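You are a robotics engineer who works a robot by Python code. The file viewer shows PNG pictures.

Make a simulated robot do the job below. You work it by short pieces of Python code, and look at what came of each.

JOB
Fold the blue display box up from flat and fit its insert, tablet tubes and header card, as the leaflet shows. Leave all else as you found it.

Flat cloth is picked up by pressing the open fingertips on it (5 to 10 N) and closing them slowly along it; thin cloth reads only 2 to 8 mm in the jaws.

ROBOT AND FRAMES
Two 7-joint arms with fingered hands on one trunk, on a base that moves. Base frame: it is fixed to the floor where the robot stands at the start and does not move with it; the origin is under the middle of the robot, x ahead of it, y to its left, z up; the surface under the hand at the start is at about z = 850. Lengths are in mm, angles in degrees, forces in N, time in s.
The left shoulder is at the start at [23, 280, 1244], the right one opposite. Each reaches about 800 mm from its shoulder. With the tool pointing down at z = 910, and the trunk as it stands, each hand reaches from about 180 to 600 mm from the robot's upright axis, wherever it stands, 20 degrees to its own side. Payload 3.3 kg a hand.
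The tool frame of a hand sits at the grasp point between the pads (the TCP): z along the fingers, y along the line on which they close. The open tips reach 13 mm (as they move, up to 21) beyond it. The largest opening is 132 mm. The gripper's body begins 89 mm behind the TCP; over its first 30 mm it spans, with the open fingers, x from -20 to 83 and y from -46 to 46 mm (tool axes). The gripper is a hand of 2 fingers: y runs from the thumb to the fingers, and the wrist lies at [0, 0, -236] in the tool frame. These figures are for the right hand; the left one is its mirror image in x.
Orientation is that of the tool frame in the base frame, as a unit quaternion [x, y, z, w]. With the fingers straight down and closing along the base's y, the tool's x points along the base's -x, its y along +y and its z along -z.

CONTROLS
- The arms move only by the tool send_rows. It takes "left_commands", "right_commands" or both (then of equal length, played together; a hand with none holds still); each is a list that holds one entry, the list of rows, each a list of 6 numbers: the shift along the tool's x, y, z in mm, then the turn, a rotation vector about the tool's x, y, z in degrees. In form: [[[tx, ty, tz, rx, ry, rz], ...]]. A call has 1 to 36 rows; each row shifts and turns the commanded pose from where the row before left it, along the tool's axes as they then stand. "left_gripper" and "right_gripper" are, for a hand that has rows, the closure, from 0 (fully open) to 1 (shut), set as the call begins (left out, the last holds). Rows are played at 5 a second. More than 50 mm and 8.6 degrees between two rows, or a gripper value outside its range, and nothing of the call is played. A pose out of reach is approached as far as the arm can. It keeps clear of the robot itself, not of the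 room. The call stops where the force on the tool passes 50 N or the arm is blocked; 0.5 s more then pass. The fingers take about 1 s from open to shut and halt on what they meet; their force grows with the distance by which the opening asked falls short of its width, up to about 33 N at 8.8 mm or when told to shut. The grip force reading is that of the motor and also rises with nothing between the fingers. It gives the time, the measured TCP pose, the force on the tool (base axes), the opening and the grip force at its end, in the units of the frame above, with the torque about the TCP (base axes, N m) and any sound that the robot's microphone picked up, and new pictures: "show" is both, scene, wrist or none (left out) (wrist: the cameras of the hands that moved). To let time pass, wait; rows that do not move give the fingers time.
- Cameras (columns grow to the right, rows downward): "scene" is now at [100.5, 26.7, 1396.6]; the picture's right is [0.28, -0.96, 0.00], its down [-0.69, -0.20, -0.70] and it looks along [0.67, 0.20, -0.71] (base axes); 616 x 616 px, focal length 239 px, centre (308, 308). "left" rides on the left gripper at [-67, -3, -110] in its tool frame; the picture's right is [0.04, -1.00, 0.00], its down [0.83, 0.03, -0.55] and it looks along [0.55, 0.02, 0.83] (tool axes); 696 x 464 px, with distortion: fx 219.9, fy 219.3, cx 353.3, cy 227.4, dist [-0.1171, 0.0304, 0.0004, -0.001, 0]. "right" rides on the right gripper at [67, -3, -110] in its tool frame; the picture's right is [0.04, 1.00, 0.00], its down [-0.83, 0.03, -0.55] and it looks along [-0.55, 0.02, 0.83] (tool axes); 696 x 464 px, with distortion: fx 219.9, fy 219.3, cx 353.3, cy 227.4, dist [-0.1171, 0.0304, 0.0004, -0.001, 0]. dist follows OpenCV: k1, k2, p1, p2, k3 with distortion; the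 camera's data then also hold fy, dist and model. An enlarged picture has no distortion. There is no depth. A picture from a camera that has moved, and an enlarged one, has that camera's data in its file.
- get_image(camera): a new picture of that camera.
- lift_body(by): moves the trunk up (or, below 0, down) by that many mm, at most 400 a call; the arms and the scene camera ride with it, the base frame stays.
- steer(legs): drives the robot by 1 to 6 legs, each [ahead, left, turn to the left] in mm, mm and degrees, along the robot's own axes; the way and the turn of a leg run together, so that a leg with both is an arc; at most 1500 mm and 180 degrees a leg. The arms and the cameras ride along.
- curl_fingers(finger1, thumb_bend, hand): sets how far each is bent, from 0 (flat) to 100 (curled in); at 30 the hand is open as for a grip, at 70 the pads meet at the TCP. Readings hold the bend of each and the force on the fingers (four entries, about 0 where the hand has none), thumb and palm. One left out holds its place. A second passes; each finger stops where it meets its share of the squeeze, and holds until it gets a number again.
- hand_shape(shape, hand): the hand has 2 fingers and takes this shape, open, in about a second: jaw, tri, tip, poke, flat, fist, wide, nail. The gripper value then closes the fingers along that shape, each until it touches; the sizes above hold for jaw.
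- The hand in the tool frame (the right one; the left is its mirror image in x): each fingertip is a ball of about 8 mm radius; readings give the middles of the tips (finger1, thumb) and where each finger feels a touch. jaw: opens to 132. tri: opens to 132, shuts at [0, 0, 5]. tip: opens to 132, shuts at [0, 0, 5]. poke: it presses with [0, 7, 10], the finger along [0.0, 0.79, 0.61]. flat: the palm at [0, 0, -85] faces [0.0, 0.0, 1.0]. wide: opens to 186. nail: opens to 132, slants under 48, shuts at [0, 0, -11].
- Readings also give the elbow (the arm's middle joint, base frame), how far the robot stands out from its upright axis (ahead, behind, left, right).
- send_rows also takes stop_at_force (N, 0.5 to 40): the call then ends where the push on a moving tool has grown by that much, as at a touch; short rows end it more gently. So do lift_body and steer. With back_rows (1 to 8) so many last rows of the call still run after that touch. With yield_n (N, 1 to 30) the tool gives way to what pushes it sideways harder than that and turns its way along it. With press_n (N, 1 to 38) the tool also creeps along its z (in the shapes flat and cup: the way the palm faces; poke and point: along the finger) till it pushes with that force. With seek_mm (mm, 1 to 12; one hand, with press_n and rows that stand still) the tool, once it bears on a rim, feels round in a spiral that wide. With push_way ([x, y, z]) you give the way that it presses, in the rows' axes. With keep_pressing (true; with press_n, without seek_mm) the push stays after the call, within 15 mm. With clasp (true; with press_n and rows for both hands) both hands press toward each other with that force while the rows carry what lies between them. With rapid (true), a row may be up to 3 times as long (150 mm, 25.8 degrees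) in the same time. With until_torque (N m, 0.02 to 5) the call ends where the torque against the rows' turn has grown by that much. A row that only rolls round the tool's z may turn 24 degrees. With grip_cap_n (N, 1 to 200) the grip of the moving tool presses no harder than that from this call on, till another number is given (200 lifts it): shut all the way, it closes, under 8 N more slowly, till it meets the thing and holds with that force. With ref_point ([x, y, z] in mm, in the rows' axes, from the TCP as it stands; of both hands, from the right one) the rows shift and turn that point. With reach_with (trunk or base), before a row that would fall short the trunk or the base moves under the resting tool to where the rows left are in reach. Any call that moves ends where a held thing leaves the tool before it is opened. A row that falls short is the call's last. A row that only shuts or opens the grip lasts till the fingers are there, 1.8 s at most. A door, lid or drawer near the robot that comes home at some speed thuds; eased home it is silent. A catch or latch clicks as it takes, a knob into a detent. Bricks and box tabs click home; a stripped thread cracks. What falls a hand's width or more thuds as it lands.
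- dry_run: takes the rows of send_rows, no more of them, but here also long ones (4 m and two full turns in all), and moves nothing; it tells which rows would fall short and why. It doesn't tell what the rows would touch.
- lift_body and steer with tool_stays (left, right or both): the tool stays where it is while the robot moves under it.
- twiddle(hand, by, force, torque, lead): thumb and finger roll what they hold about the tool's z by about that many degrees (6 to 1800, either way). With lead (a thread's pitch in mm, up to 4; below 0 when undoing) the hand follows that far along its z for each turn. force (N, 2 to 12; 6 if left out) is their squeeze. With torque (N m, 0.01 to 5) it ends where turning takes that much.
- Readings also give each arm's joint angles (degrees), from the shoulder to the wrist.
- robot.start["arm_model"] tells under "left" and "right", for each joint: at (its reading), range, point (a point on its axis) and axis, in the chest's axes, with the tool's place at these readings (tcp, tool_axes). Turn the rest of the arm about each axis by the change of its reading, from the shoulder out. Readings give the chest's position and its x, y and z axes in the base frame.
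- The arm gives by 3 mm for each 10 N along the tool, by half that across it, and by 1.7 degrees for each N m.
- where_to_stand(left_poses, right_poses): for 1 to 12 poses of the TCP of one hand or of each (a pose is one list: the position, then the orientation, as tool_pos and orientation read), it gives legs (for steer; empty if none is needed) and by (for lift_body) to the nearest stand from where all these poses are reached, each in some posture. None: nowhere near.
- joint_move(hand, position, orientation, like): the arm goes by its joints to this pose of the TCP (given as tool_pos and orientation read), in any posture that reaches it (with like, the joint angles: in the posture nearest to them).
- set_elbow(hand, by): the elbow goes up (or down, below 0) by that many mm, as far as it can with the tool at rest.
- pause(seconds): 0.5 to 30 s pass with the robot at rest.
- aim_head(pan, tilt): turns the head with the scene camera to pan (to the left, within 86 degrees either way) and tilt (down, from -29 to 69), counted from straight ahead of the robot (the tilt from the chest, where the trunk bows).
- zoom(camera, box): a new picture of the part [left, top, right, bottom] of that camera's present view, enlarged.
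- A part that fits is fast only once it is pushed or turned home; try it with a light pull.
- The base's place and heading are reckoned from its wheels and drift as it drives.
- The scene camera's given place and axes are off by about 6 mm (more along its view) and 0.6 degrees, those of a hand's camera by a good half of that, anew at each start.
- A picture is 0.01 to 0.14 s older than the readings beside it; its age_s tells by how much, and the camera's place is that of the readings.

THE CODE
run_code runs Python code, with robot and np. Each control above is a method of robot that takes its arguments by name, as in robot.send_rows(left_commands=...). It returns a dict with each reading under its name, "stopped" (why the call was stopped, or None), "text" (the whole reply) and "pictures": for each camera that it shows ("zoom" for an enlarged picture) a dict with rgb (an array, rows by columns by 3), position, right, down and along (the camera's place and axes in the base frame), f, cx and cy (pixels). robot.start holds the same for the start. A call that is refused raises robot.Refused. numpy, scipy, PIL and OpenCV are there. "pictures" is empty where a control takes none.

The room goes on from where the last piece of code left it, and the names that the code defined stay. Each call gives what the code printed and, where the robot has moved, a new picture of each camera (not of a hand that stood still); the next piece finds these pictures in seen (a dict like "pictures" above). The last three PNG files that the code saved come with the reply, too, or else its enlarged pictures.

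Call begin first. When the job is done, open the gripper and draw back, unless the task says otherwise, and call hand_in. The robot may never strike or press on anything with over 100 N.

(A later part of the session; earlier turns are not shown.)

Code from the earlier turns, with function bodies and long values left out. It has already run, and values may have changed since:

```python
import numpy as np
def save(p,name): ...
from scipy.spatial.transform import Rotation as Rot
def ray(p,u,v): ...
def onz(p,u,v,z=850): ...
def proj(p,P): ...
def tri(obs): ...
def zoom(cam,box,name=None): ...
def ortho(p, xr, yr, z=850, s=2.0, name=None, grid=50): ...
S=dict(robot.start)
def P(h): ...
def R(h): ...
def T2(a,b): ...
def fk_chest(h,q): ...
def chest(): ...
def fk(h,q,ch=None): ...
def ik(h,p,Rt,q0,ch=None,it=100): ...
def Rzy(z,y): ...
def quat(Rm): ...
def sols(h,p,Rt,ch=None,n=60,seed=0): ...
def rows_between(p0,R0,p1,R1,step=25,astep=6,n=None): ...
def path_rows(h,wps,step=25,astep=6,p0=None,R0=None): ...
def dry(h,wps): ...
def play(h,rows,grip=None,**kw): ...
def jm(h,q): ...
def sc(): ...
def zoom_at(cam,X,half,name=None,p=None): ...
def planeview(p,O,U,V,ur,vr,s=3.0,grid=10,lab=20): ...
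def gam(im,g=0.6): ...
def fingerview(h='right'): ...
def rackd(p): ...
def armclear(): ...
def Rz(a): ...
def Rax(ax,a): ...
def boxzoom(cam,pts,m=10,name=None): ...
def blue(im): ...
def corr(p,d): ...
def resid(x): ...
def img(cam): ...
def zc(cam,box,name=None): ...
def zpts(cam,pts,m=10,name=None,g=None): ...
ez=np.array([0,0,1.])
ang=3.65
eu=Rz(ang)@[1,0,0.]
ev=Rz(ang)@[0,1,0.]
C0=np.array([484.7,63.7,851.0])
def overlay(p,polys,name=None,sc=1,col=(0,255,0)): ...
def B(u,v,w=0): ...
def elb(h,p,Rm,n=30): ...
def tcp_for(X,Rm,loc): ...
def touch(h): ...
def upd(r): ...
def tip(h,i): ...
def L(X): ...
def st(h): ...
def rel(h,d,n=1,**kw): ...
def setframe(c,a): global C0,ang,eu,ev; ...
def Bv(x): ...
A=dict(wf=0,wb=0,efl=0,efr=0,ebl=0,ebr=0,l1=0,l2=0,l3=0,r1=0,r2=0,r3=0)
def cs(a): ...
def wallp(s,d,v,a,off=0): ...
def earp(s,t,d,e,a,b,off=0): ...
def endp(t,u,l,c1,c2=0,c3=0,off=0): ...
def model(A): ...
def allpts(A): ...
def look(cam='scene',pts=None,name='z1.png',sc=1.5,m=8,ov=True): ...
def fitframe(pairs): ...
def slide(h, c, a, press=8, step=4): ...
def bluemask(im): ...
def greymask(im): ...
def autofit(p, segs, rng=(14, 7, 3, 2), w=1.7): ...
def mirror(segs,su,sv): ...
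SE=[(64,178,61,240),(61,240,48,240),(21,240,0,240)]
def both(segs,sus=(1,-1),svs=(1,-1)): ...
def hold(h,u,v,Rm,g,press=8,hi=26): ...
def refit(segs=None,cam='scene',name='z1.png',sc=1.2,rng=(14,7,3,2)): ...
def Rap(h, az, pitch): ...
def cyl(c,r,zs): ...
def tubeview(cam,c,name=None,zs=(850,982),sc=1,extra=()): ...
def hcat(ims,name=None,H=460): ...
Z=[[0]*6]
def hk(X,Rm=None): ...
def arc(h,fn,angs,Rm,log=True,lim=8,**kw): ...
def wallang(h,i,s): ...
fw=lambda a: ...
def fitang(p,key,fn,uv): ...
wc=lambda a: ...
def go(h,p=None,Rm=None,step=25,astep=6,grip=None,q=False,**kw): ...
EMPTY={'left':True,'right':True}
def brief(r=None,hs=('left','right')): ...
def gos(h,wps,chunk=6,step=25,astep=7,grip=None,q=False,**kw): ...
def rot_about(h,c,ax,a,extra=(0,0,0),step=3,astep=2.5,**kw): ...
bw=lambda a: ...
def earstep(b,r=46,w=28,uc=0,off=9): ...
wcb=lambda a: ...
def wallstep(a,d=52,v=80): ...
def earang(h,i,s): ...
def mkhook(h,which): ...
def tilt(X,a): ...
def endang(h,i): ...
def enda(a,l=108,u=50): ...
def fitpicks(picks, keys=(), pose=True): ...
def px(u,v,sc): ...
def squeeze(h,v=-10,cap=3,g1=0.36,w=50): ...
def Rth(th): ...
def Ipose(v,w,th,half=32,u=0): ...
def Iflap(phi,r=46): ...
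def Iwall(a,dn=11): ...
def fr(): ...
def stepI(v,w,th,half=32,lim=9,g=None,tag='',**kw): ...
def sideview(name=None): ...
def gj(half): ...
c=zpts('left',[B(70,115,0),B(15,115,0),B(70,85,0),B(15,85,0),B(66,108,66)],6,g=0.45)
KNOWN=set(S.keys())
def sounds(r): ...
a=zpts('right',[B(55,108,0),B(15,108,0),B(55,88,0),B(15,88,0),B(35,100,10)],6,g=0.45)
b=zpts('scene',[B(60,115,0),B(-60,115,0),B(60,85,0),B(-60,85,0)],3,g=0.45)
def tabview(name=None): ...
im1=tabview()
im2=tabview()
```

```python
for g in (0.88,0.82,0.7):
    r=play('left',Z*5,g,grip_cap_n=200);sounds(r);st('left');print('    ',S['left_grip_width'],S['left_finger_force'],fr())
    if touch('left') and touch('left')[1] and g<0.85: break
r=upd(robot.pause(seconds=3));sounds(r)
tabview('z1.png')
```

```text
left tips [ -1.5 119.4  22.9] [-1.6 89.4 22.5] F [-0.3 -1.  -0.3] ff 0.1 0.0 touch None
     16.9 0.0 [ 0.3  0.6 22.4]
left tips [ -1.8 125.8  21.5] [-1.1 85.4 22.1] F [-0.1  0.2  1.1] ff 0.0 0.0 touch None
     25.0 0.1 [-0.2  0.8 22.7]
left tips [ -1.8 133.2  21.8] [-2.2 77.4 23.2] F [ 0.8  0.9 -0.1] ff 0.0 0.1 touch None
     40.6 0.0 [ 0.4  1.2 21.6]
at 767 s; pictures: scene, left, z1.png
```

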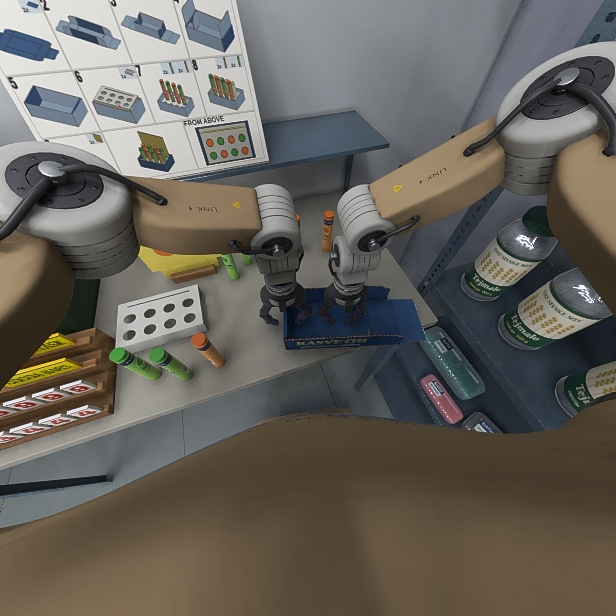

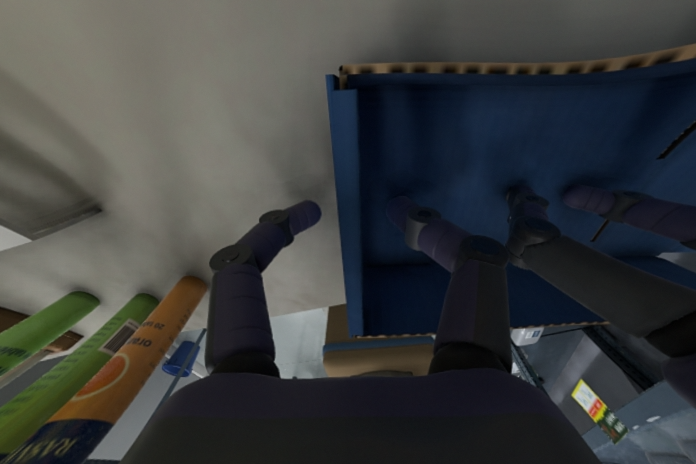

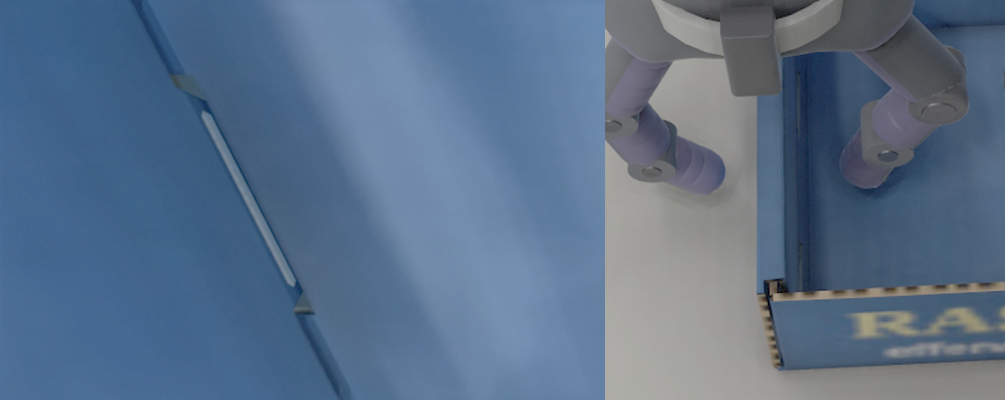

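```python
A.update(l1=88,l2=91,l3=91,efl=90,ebl=90,wf=87,wb=88)
go('left',P('left')+[0,0,75],step=12,q=True);gos('left',[([440,320,1060],None)],q=True)
go('right',P('right')+[0,0,20],q=True);go('right',B(0,-15,112),q=True)
RW0=Rzy(-ez,-eu)
gos('right',[(B(0,-13,112),RW0)],astep=8)
upd(robot.hand_shape(shape='wide',hand='right'));play('right',Z*4,0.1)
z=look(sc=1.3)
for tot in (185,-175):
    dry('right',[(B(0,-13,61),RW0)]+[(np.array([390,35,912]),Rz(tot*k_/6)@RW0) for k_ in range(1,7)])
```

```text
right t 777.3 p [398.2  13.9 964.7] z [-0.0, 0.0, -1.0] y [-1.0, 0.09, 0.0] F [0.1, -1.0, 0.5] w 25.3 gf 0.0
   elbow [340.8, -176.3, 1325.4] rack 106 q [108.2, 10.8, -108.6, 102.8, -71.4, 13.3, 6.5]
every row is in reach
right fingertips at the last pose, as now bent (base frame): [[482.0, 36.0, 918.0], [299.0, 36.0, 919.0]]
right hand would fall short: row 7 (row 7: joint 5, 7 at its end (1 is at the shoulder); short by 2.0 mm and 4.0 degrees; another posture of the arm reaches the last pose; with reach_with the robot looks for a place from which the rows are in reach)
right fingertips at the last pose, as now bent (base frame): [[482.0, 36.0, 918.0], [299.0, 36.0, 919.0]]
at 780 s; pictures: scene, right, left, z1.png
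```

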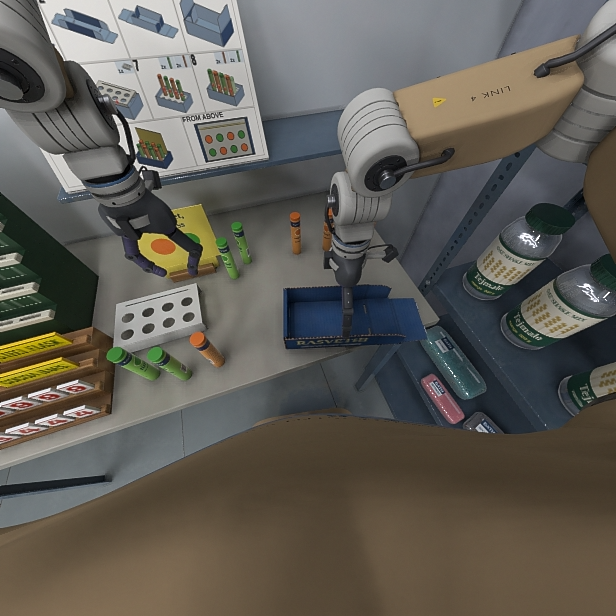

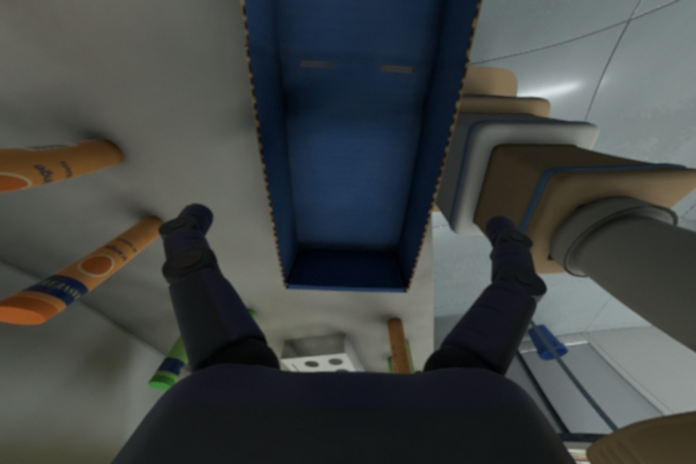

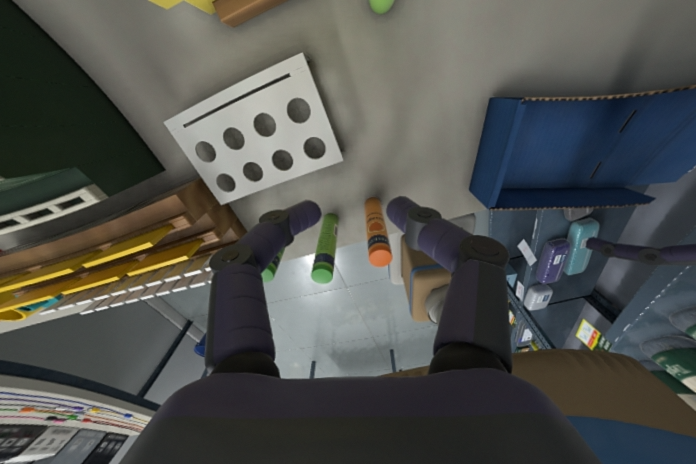

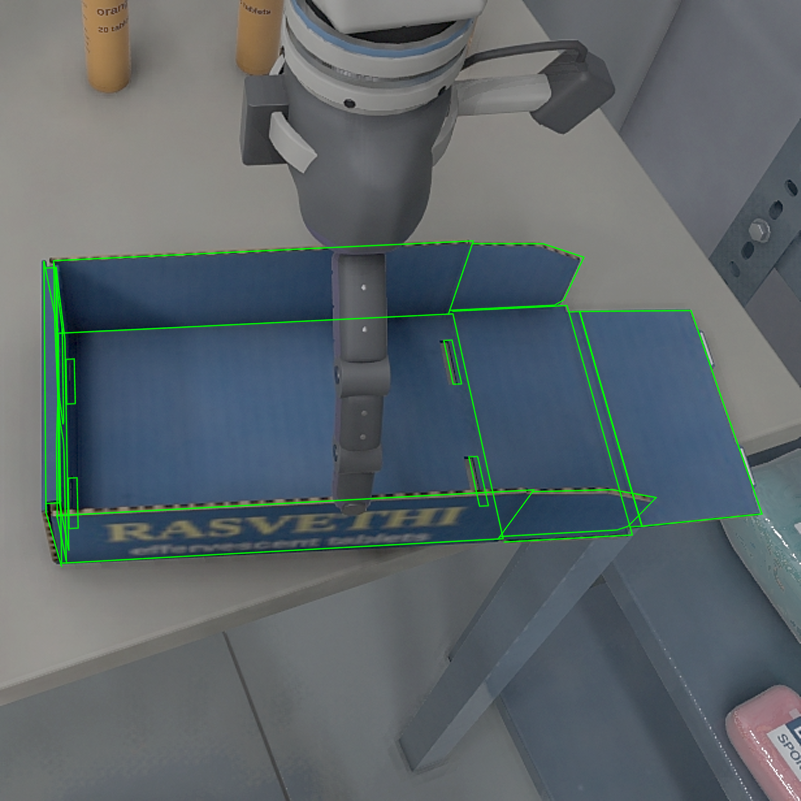

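```python
def widegrip(h,v,Rm,cap=3,w=60):
    gos(h,[(B(0,v,w+6),Rm)],step=10,q=True)
    play(h,Z*3,0.2,grip_cap_n=cap);go(h,B(0,v,w),Rm,q=True);play(h,Z*6,0.4);st(h)
def carry(h,wps,step=10,astep=5):
    # wps: (xy of TCP, yaw change from the grip); the box frame rides along
    p0,R0,c0,a0=P(h),R(h),C0.copy(),ang
    gos(h,[(np.r_[w[0][:2],p0[2]+(w[0][2] if len(w[0])>2 else 0)],Rz(w[1])@R0) for w in wps],step=step,astep=astep,q=True,chunk=9)
    d=Rot.from_matrix(R(h)@R0.T@Rz(-wps[-1][1])).as_rotvec()[2]*180/np.pi+wps[-1][1]
    setframe(P(h)+Rz(d)@(c0-p0),a0+d);st(h)
EMPTY['right']=False
widegrip('right',-13,RW0)
carry('right',[((400,25),10),((398,30),45),((392,32),75)])
z=look(sc=1.1)
```

```text
right tips [-73.6 -11.3  55.7] [ 74.1 -12.1  56.6] F [-0.1 -0.   0.8] ff 4.1 4.1 touch [[0.6, 66.5, -0.9], [-0.2, -65.7, -1.7]]
right tips [-73.1 -10.7  57.7] [ 74.1 -12.1  58.1] F [-0.7  0.3  1.5] ff 4.1 3.6 touch [[-0.1, 65.8, -1.4], [-0.2, -66.6, -0.6]]
at 789 s; pictures: scene, right, z1.png
```

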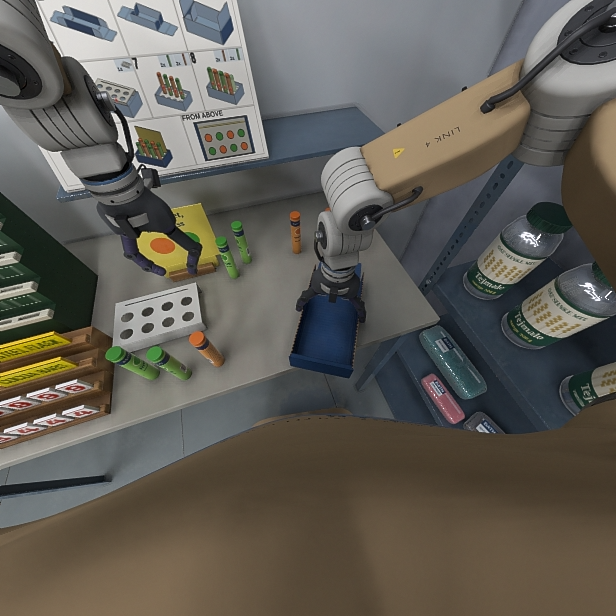

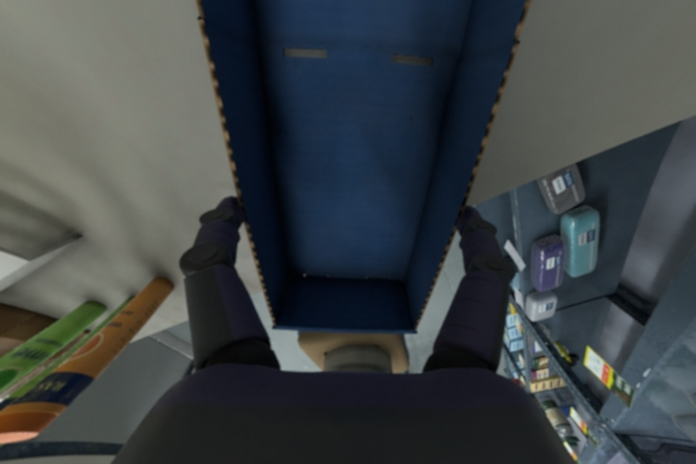

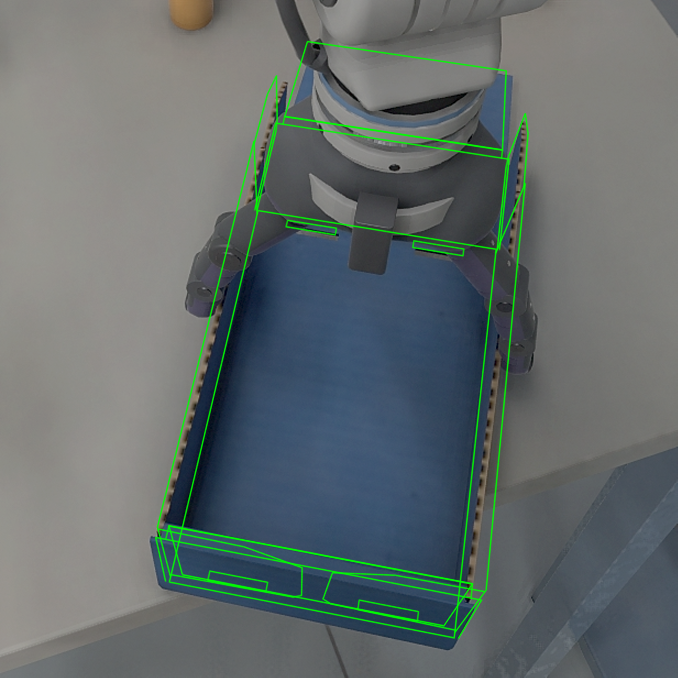

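```python
carry('right',[((394,34),35),((405,38),70),((414,44),108)])
play('right',Z*3,0.2);play('right',Z*3,0.1,grip_cap_n=200);EMPTY['right']=True
go('right',P('right')+[0,0,55],step=10,q=True)
# new frame: the unfinished end is now the left one
setframe(C0,ang-180);print(C0,ang)
A.update(l1=0,l2=0,l3=0,r1=88,r2=91,r3=91,efl=0,ebl=0,efr=90,ebr=90,wf=89,wb=89)
upd(robot.hand_shape(shape='jaw',hand='right'))
gos('right',[(B(0,-25,112),Rzy(-ez,-ev))],grip=0.6,astep=8)
z=refit(both(SE,svs=(1,)),sc=1.4,rng=(8,4,2))
```

```text
right tips [-74.9 -11.1  56.9] [ 74.1 -12.1  57.3] F [0.4 0.8 0.4] ff 3.9 3.8 touch [[0.0, 67.0, -2.6], [-0.8, -66.7, -1.6]]
[413.   32.4 851. ] -2.213212168296451
right t 803.6 p [412.6   7.2 963.6] z [0.0, -0.0, -1.0] y [-0.04, -1.0, 0.0] F [1.3, 0.3, -0.2] w 52.9 gf 0.1
   elbow [327.6, -163.8, 1359.6] rack 121 q [116.2, 8.1, -121.7, 101.9, -57.9, 19.0, -85.8]
fit [412.4  30.3 851. ] -3.44 n 40 med res 0.19
at 804 s; pictures: scene, right, z1.png
```

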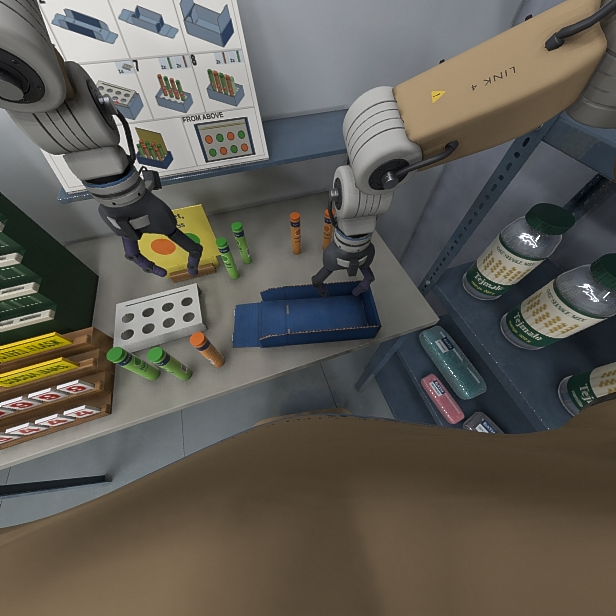

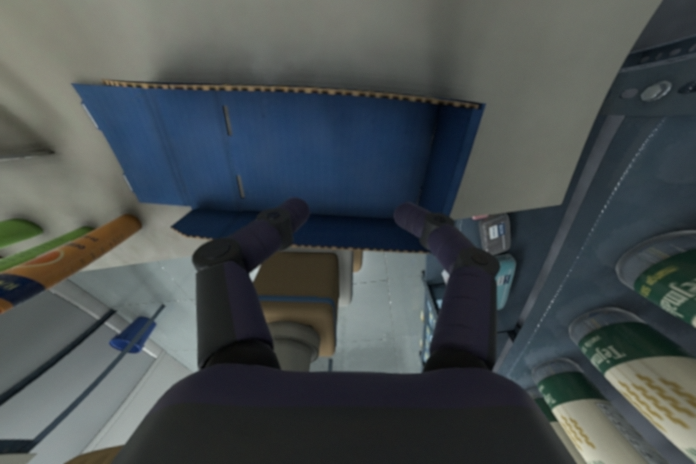

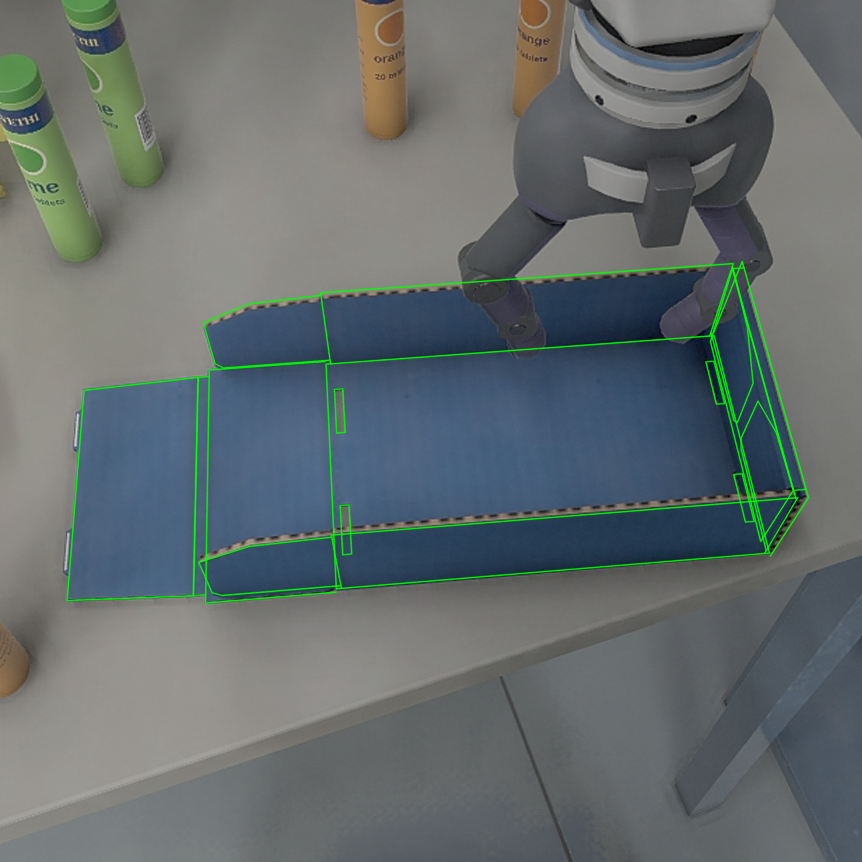

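```python
A['wf']=A['wb']=91
go('right',B(0,-22,105),Rzy(-ez,-ev),grip=0.68,q=True);play('right',Z*2)
go('right',B(0,-22,45),step=15,q=True)
hold('right',0,-22,Rzy(-ez,-ev),0.68,press=16)
RE=Rzy(-ez-0.7*ev,-eu)
gos('left',[(B(10,230,170),Rzy(-ez,-eu)),(B(0,170,120),RE)],astep=8,q=True)
upd(robot.hand_shape(shape='wide',hand='left'))
p,g=earstep(-22,r=42);play('left',Z*5,g)
gos('left',[(p+[0,0,55],RE),(p,RE)],step=10,q=True);st('left')
for b in (10,30,45,58,70,85):
    p,g=earstep(b,r=42,w=30);r=go('left',p,RE,step=4,q=True);r=play('left',Z*5,g,grip_cap_n=3.5);sounds(r)
    print(b,round(g,2),end=' ');st('left');print('   ',np.round(earang('left',0,-1)),np.round(earang('left',1,1)))
    if np.linalg.norm(S['left_force'])>7 or (b>40 and not touch('left')):break
A['efl']=earang('left',0,-1)[0];A['ebl']=earang('left',1,1)[0]
a=zpts('left',[B(-90,170,0),B(90,170,0),B(-80,60,64),B(80,60,64),B(0,40,0)],g=0.6);overlay(a,model(A),'z2.png')
```

```text
right tips [  1.1 -44.9  10. ] [ 0.4  0.4 10.7] F [-1.  -3.3 16.9] ff 4.8 12.5 touch [[-1.1, 21.9, 11.1], [-0.7, -25.3, 11.9]]
rack 130.552
left tips [-87.7 141.8  28.5] [ 93.2 140.8  29.8] F [-0.7 -0.  -0.2] ff 0.1 0.0 touch None
10 0.36 left tips [-64.5 147.8  29.9] [ 65.5 148.5  31.5] F [ 0.5 -1.1  1. ] ff 0.7 0.8 touch [[1.3, 55.9, 7.0], [1.0, -59.1, 7.8]]
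    [15. 42.] [14. 43.]
30 0.51 left tips [-54.9 144.8  28.1] [ 61.3 146.4  28.8] F [-1.2 -0.6  0.2] ff 1.1 1.2 touch [[1.7, 50.0, 8.4], [2.2, -52.7, 7.1]]
    [29. 41.] [20. 41.]
45 0.62 left tips [-41.4 142.6  31.8] [ 42.1 142.4  30.7] F [-0.4  0.3 -0.4] ff 1.1 1.2 touch [[3.7, 34.6, 8.1], [4.6, -36.8, 8.6]]
    [46. 44.] [46. 44.]
58 0.7 left tips [-34.4 137.2  29.1] [ 34.4 138.   29.9] F [-0.4  1.5 -0.4] ff 0.9 0.9 touch [[5.1, 30.3, 12.0], [4.4, -29.3, 7.3]]
    [57. 45.] [57. 45.]
70 0.76 left tips [-26.6 129.7  31.2] [ 31.6 128.9  30.5] F [ 0.8  2.9 -0.1] ff 0.9 0.9 touch [[5.0, 27.6, 14.1], [6.3, -27.5, 9.0]]
    [70. 46.] [69. 42.]
85 0.81 left tips [-22.2 119.4  30.2] [ 25.3 119.5  29.6] F [-0.3  1.1  0.5] ff 0.8 0.6 touch [[4.4, 22.0, 14.0], [5.2, -26.8, 14.2]]
    [84. 46.] [84. 43.]
at 837 s; pictures: scene, right, left, z2.png
```

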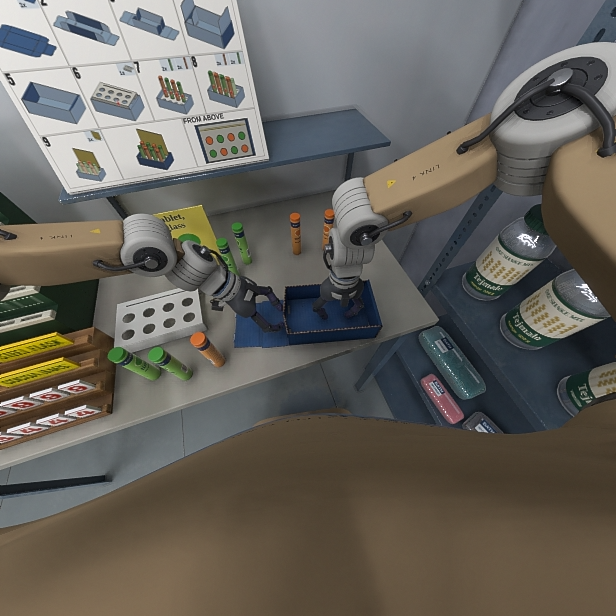

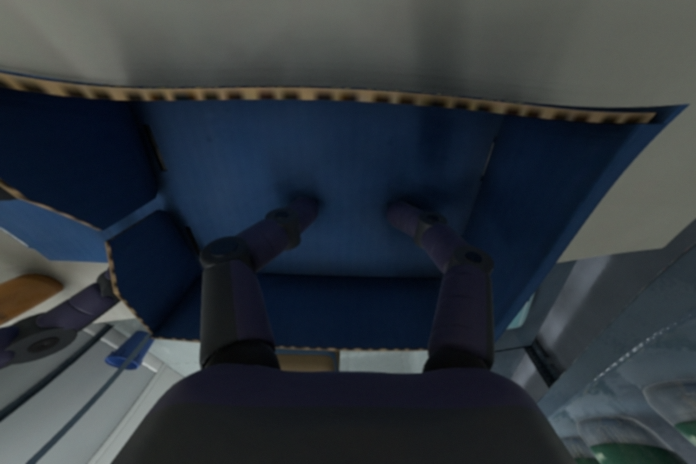

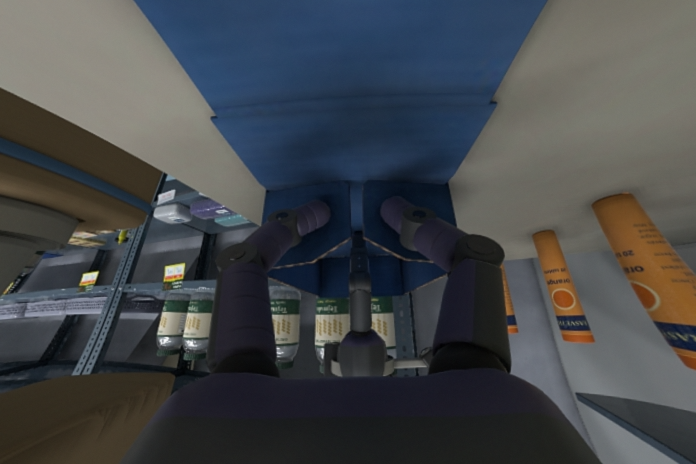

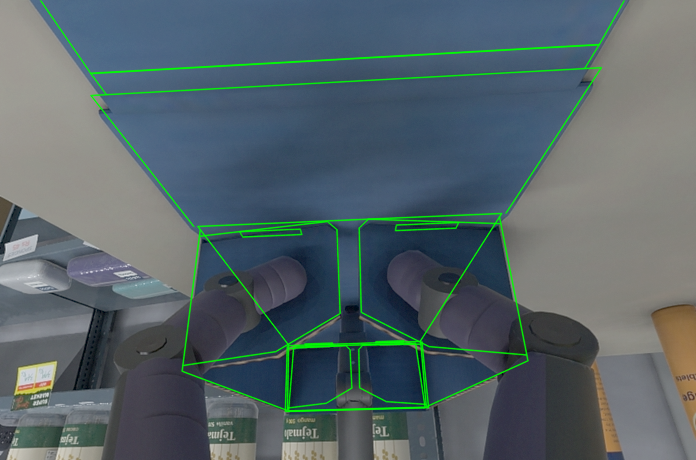

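```python
for b in (98,111,124):
    p,g=earstep(b,r=43,w=33,uc=-1);r=go('left',p,RE,step=4,q=True);sounds(r)
    print(b,end=' ');st('left');print('   ',np.round(earang('left',0,-1)),np.round(earang('left',1,1)))
    if np.linalg.norm(S['left_force'])>7:break
go('left',P('left')+ev*50,step=4,q=True)
go('left',P('left')+ez*45,step=10,q=True)
go('left',B(20,205,135),Rzy(-ez,-eu),q=True)
go('right',P('right')+[0,0,20],q=True);go('right',B(10,-20,110),q=True)
A['efl']=A['ebl']=78;A['wf']=A['wb']=85
z=refit(both(SE,svs=(1,)),sc=1.4,rng=(8,4,2))
```

```text
98 left tips [-26.  109.5  32.2] [ 23.7 110.2  33. ] F [ 0.8  2.  -0.7] ff 1.0 1.0 touch [[4.9, 23.5, 13.7], [4.8, -28.6, 13.9]]
    [98. 41.] [96. 43.]
111 left tips [-24.7  98.4  33.9] [25.  99.  34.1] F [ 0.2  2.5 -0.1] ff 0.8 0.9 touch [[4.6, 24.5, 14.2], [5.4, -27.8, 13.8]]
    [112.  42.] [112.  42.]
124 left tips [-26.2  90.8  33.3] [23.5 91.  33.9] F [1.  2.2 0.7] ff 1.4 1.0 touch [[5.9, 43.6, -6.1], [4.7, -27.3, 13.8]]
    [123.  43.] [121.  46.]
fit [412.4  27.2 851. ] -3.39 n 40 med res 0.17
at 850 s; pictures: scene, right, left, z1.png
```

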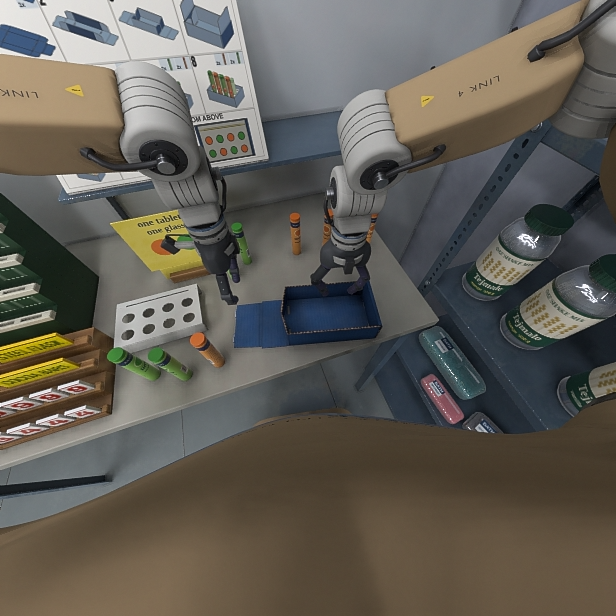

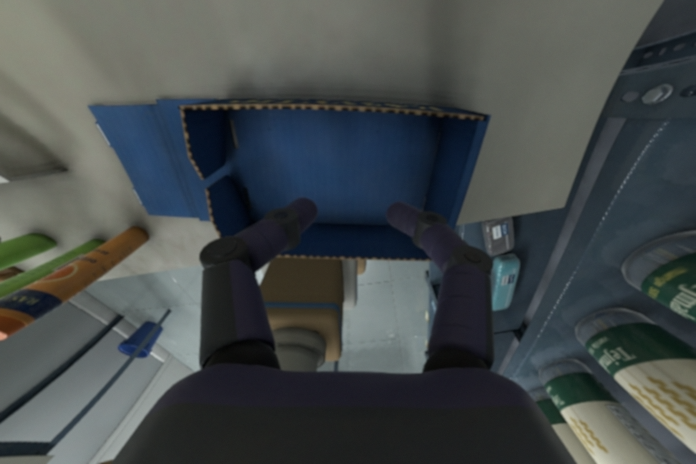

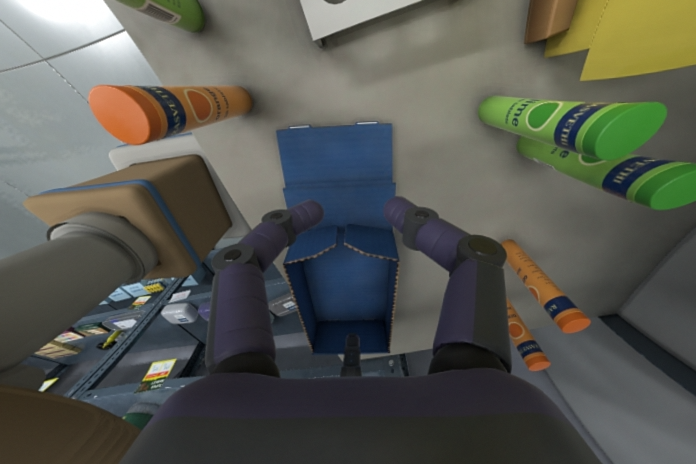

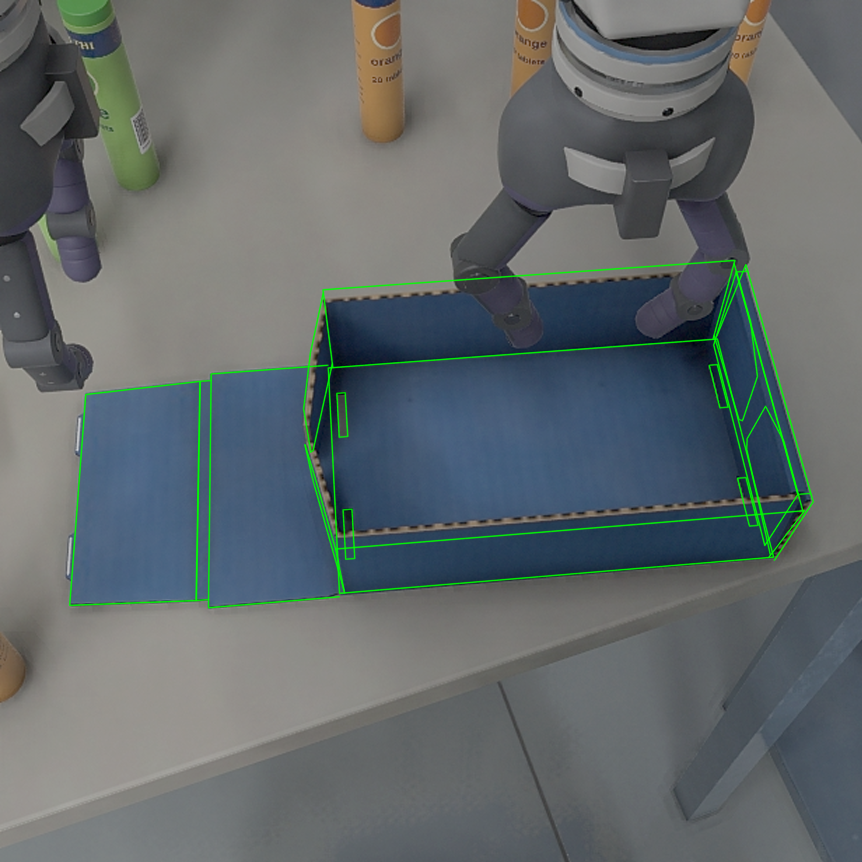

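```python
A['wf']=92;A['wb']=90.5
FT=mkhook('left','thumb')
RH=Rzy(-ez-0.05*eu-0.1*ev,-eu);RH2=Rzy(-ez-0.2*eu-0.27*ev,-eu)
dry('left',[hk(B(80,220,70)),hk(B(80,220,9)),hk(B(49,220,10)),hk(B(49,220,11),RH2)]+[hk(Bv(enda(a_,114,49)),RH2) for a_ in(30,60,84)])
gos('left',[hk(B(80,220,70)),hk(B(80,220,18))],step=12,q=True)
r=go('left',*hk(B(80,220,2)),step=1.5,stop_at_force=1.5,q=True);st('left')
go('left',P('left')+[0,0,1.5],q=True)
RPr=Rzy(-ez,-eu)
wp=wallp(1,53,0,A['wb'])
gos('right',[(Bv(wp)+[0,0,55],RPr)],grip=0.78,chunk=5,astep=8,q=True)
gos('right',[(Bv(wp)+[0,0,4],RPr)],step=8,q=True);st('right')
play('right',Z*2,0.92);play('right',Z*5,1.0,grip_cap_n=25);st('right');EMPTY['right']=False
r=rot_about('right',B(-66.5,0,-1),ev,-12.5);brief(r,['right']);sounds(r)
zl=zc('left',[280,130,520,290]);zl['rgb']=gam(zl['rgb'])
im=overlay(zl,[[tilt(x,-12) for x in p] for p in model(A)])
zs=zpts('scene',[B(90,250,0),B(90,100,70),B(-70,250,0),B(-70,100,0)],g=0.6)
hcat([im,overlay(zs,[[tilt(x,-12) for x in p] for p in model(A)])],'z1.png')
```

```text
[[0.6, 103.5, -13.2], [-0.1, -28.0, -12.2]]
every row is in reach
left fingertips at the last pose, as now bent (base frame): [[340.0, 168.0, 990.0], [469.0, 154.0, 965.0]]
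STOPPED: stopped in row 10 (left hand): the force on the tool changed by as much as was asked; the commanded pose now l
left t 861.9 p [476.5 243.1 849.6] z [-0.05, -0.09, -0.99] y [-1.0, 0.07, 0.04] F [0.3, -0.7, 0.5] w 116.7 gf 0.2
   elbow [351.8, 403.2, 1239.7] q [91.7, 2.6, -120.7, 65.6, -58.1, 17.7, -26.6]
left tips [-51.6 220.8  16.4] [ 79.7 220.3   9.5] F [ 0.3 -0.7  0.5] ff 0.0 0.6 touch [None, [-5.8, -25.5, -2.1]]
right tips [44.9 -1.  52.4] [90.6 -0.9 52.6] F [-0.4  0.4 -0.7] ff 0.1 0.0 touch None
right tips [60.1 -1.3 54.3] [72.8 -2.  54. ] F [0.7 0.1 0.1] ff 22.3 22.5 touch [[0.6, 2.3, 4.1], [-0.2, -1.3, 4.5]]
right t 873.0 p [461.4  23.2 938.5] z [0.22, -0.0, -0.98] y [-0.97, 0.05, -0.22] F [-0.2, 0.0, -0.7] w 0.0 gf 25.2
at 873 s; pictures: scene, right, left, z1.png
```

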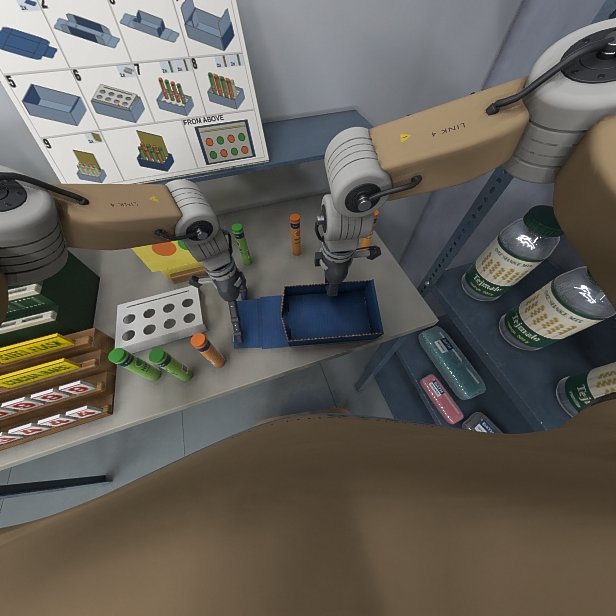

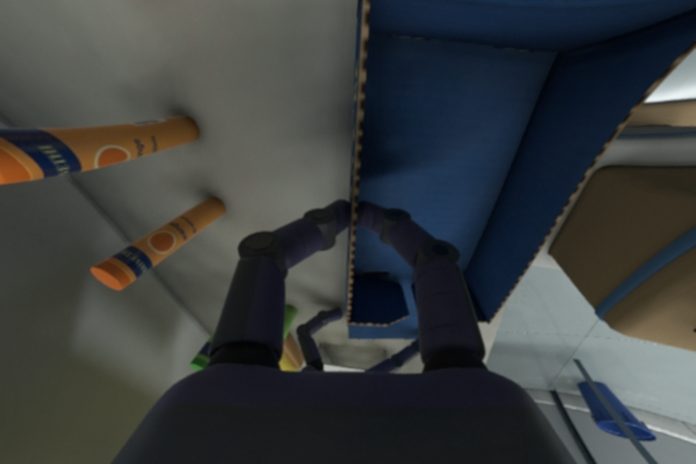

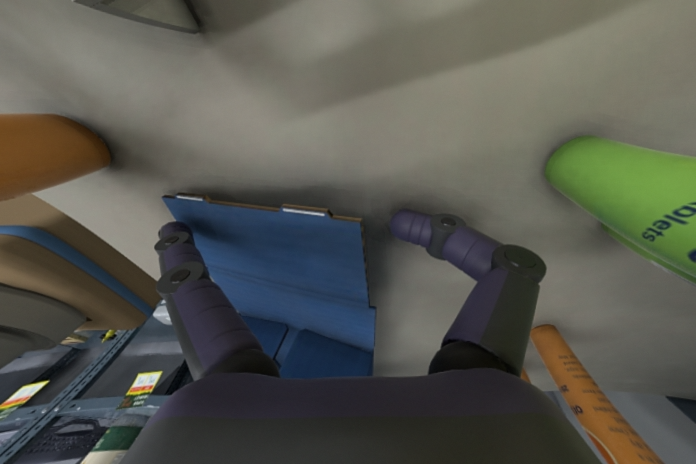

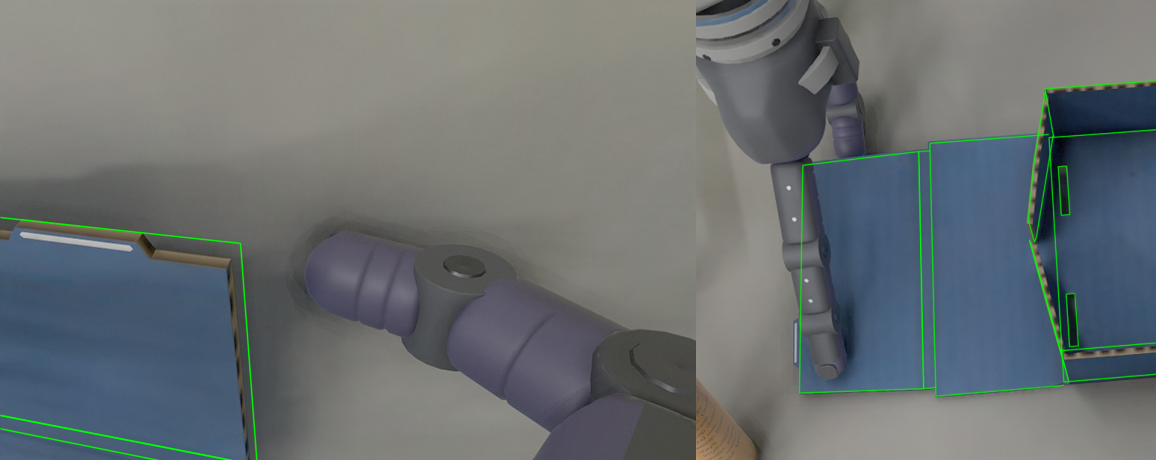

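```python
r=go('left',*hk(B(50,220,11)),step=3,stop_at_force=2,q=True);st('left')
r=go('left',*hk(B(50,220,12),RH2),step=3,astep=3,q=True);st('left')
r=rot_about('right',B(-66.5,0,-1),ev,12.5);sounds(r)
r=play('right',Z*6,press_n=8,keep_pressing=True);st('right');st('left')
for a_ in (15,28,42,56,70,82):
    ok=arc('left',lambda a:enda(a,113,50),[a_],RH2,lim=5);print('   ',round(endang('left',1)),fr())
    if not ok or not touch('left') or S['left_finger forces'][0]>3:break
A['l1']=endang('left',1)
z=look(pts=[B(90,200,0),B(90,-30,70),B(-70,200,0),B(-70,-30,0),B(0,150,140)],sc=1.2)
```

```text
left tips [-81.4 221.   19.2] [ 49.1 222.4  11.9] F [0.6 0.3 0.2] ff 0.0 0.0 touch None
left tips [-78.8 226.1  38. ] [ 49.4 221.1  12.8] F [-1.1  0.1  0. ] ff 0.2 0.1 touch None
right tips [59.4 -0.1 53.4] [72.1 -0.8 53.1] F [-0.5  0.1  8.3] ff 26.2 25.5 touch [[0.3, 1.7, 4.1], [-0.2, -1.1, 4.1]]
left tips [-78.8 226.5  38.5] [ 48.9 220.2  12. ] F [-0.3  0.3 -0.5] ff 0.0 0.6 touch [None, [3.9, -33.0, -22.3]]
15 left tips [-78.4 226.7  45.5] [ 51.3 218.7  19.3] F [ 1.  -0.3 -0.8] ff 0.0 1.2 touch [None, [4.1, -32.3, -21.6]]
    14 [-0.3  0.3  7. ]
28 left tips [-81.  218.2  72.3] [ 47.5 212.6  45.5] F [ 0.1 -0.1 -1.5] ff 0.0 1.4 touch [None, [5.6, -32.3, -17.3]]
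    28 [ 1.4 -0.5  9.1]
42 left tips [-76.5 204.3  94.3] [ 52.2 198.7  68.3] F [-0.5  0.9 -1.5] ff 0.0 1.2 touch [None, [6.9, -30.3, -15.0]]
    41 [ 2.4 -0.1  6.9]
56 left tips [-80.8 186.8 114.6] [ 48.4 179.7  88.2] F [ 0.4  1.  -1. ] ff 0.1 1.0 touch [None, [7.4, -30.9, -14.0]]
    55 [ 1.7 -0.1  8.7]
70 left tips [-78.9 160.4 129.4] [ 49.6 153.8 102.7] F [-0.   0.5 -0.7] ff 0.1 0.9 touch [None, [8.3, -30.1, -11.8]]
    71 [ 1.7 -0.6  9. ]
82 left tips [-77.8 140.2 136.9] [ 50.9 132.8 111.4] F [-0.6  1.9 -0.1] ff 0.1 0.8 touch [None, [7.7, -29.7, -9.6]]
    82 [ 0.4 -0.1  8.1]
at 888 s; pictures: scene, right, left, z1.png
```

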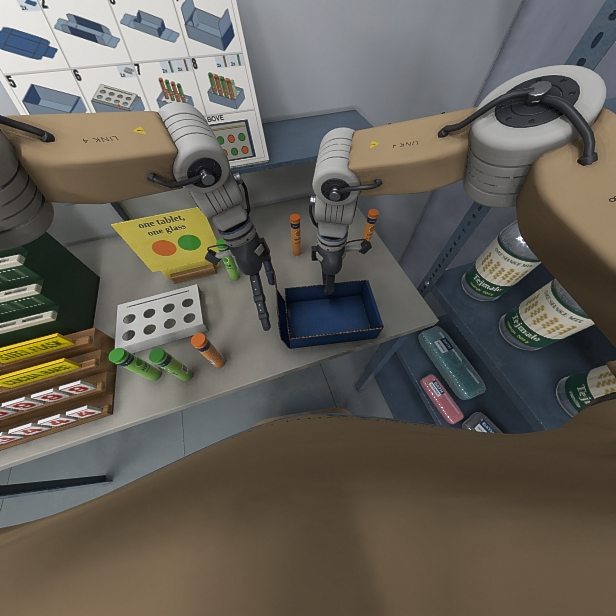

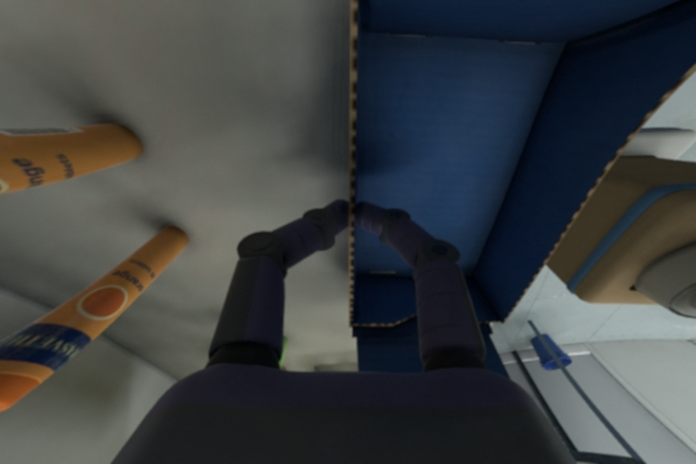

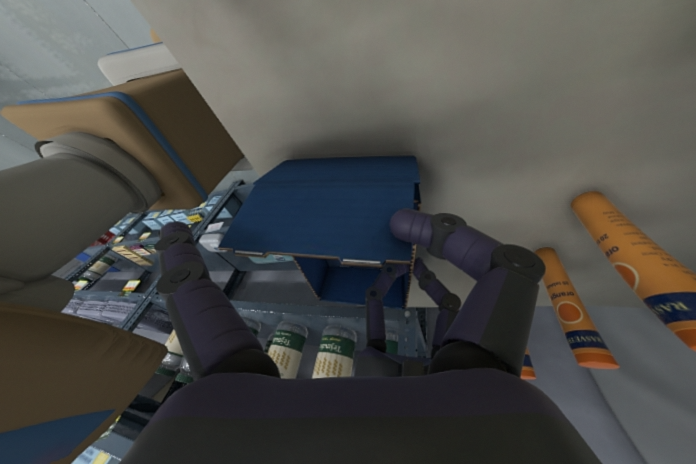

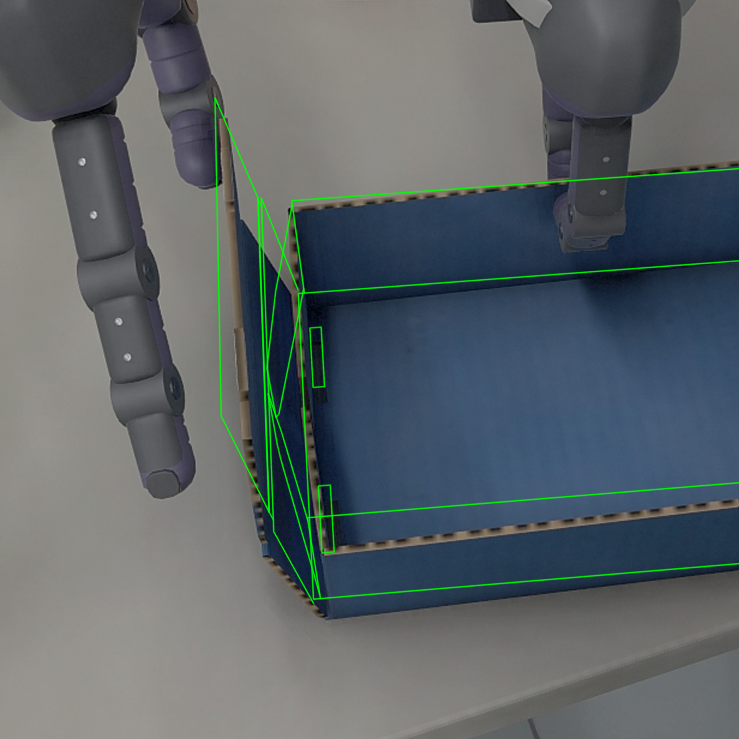

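```python
for a_ in (68,54,42,32):
    ok=arc('left',lambda a:enda(a,113,50),[a_],RH2,lim=5)
    if not touch('left'):break
go('left',P('left')+eu*26,step=5,q=True);go('left',P('left')+[0,10,70],step=10,q=True)
play('right',Z*4,0.75,grip_cap_n=200);EMPTY['right']=True
go('right',P('right')+[0,0,55],step=10,q=True)
go('left',B(10,245,160),Rzy(-ez,-eu),q=True)
upd(robot.hand_shape(shape='jaw',hand='left'));play('left',Z*4,0.64)
A['l1']=42;setframe(C0,ang+2)
z=look(sc=1.4)
```

```text
68 left tips [-81.8 164.1 128.3] [ 47.6 157.4 103.3] F [0.1 0.7 0.6] ff 0.0 0.5 touch [None, [8.0, -31.7, -12.5]]
54 left tips [-77.8 189.4 110. ] [ 50.6 183.5  82.6] F [ 0.1 -0.1  0.9] ff 0.1 0.0 touch None
at 903 s; pictures: scene, right, left, z1.png
```

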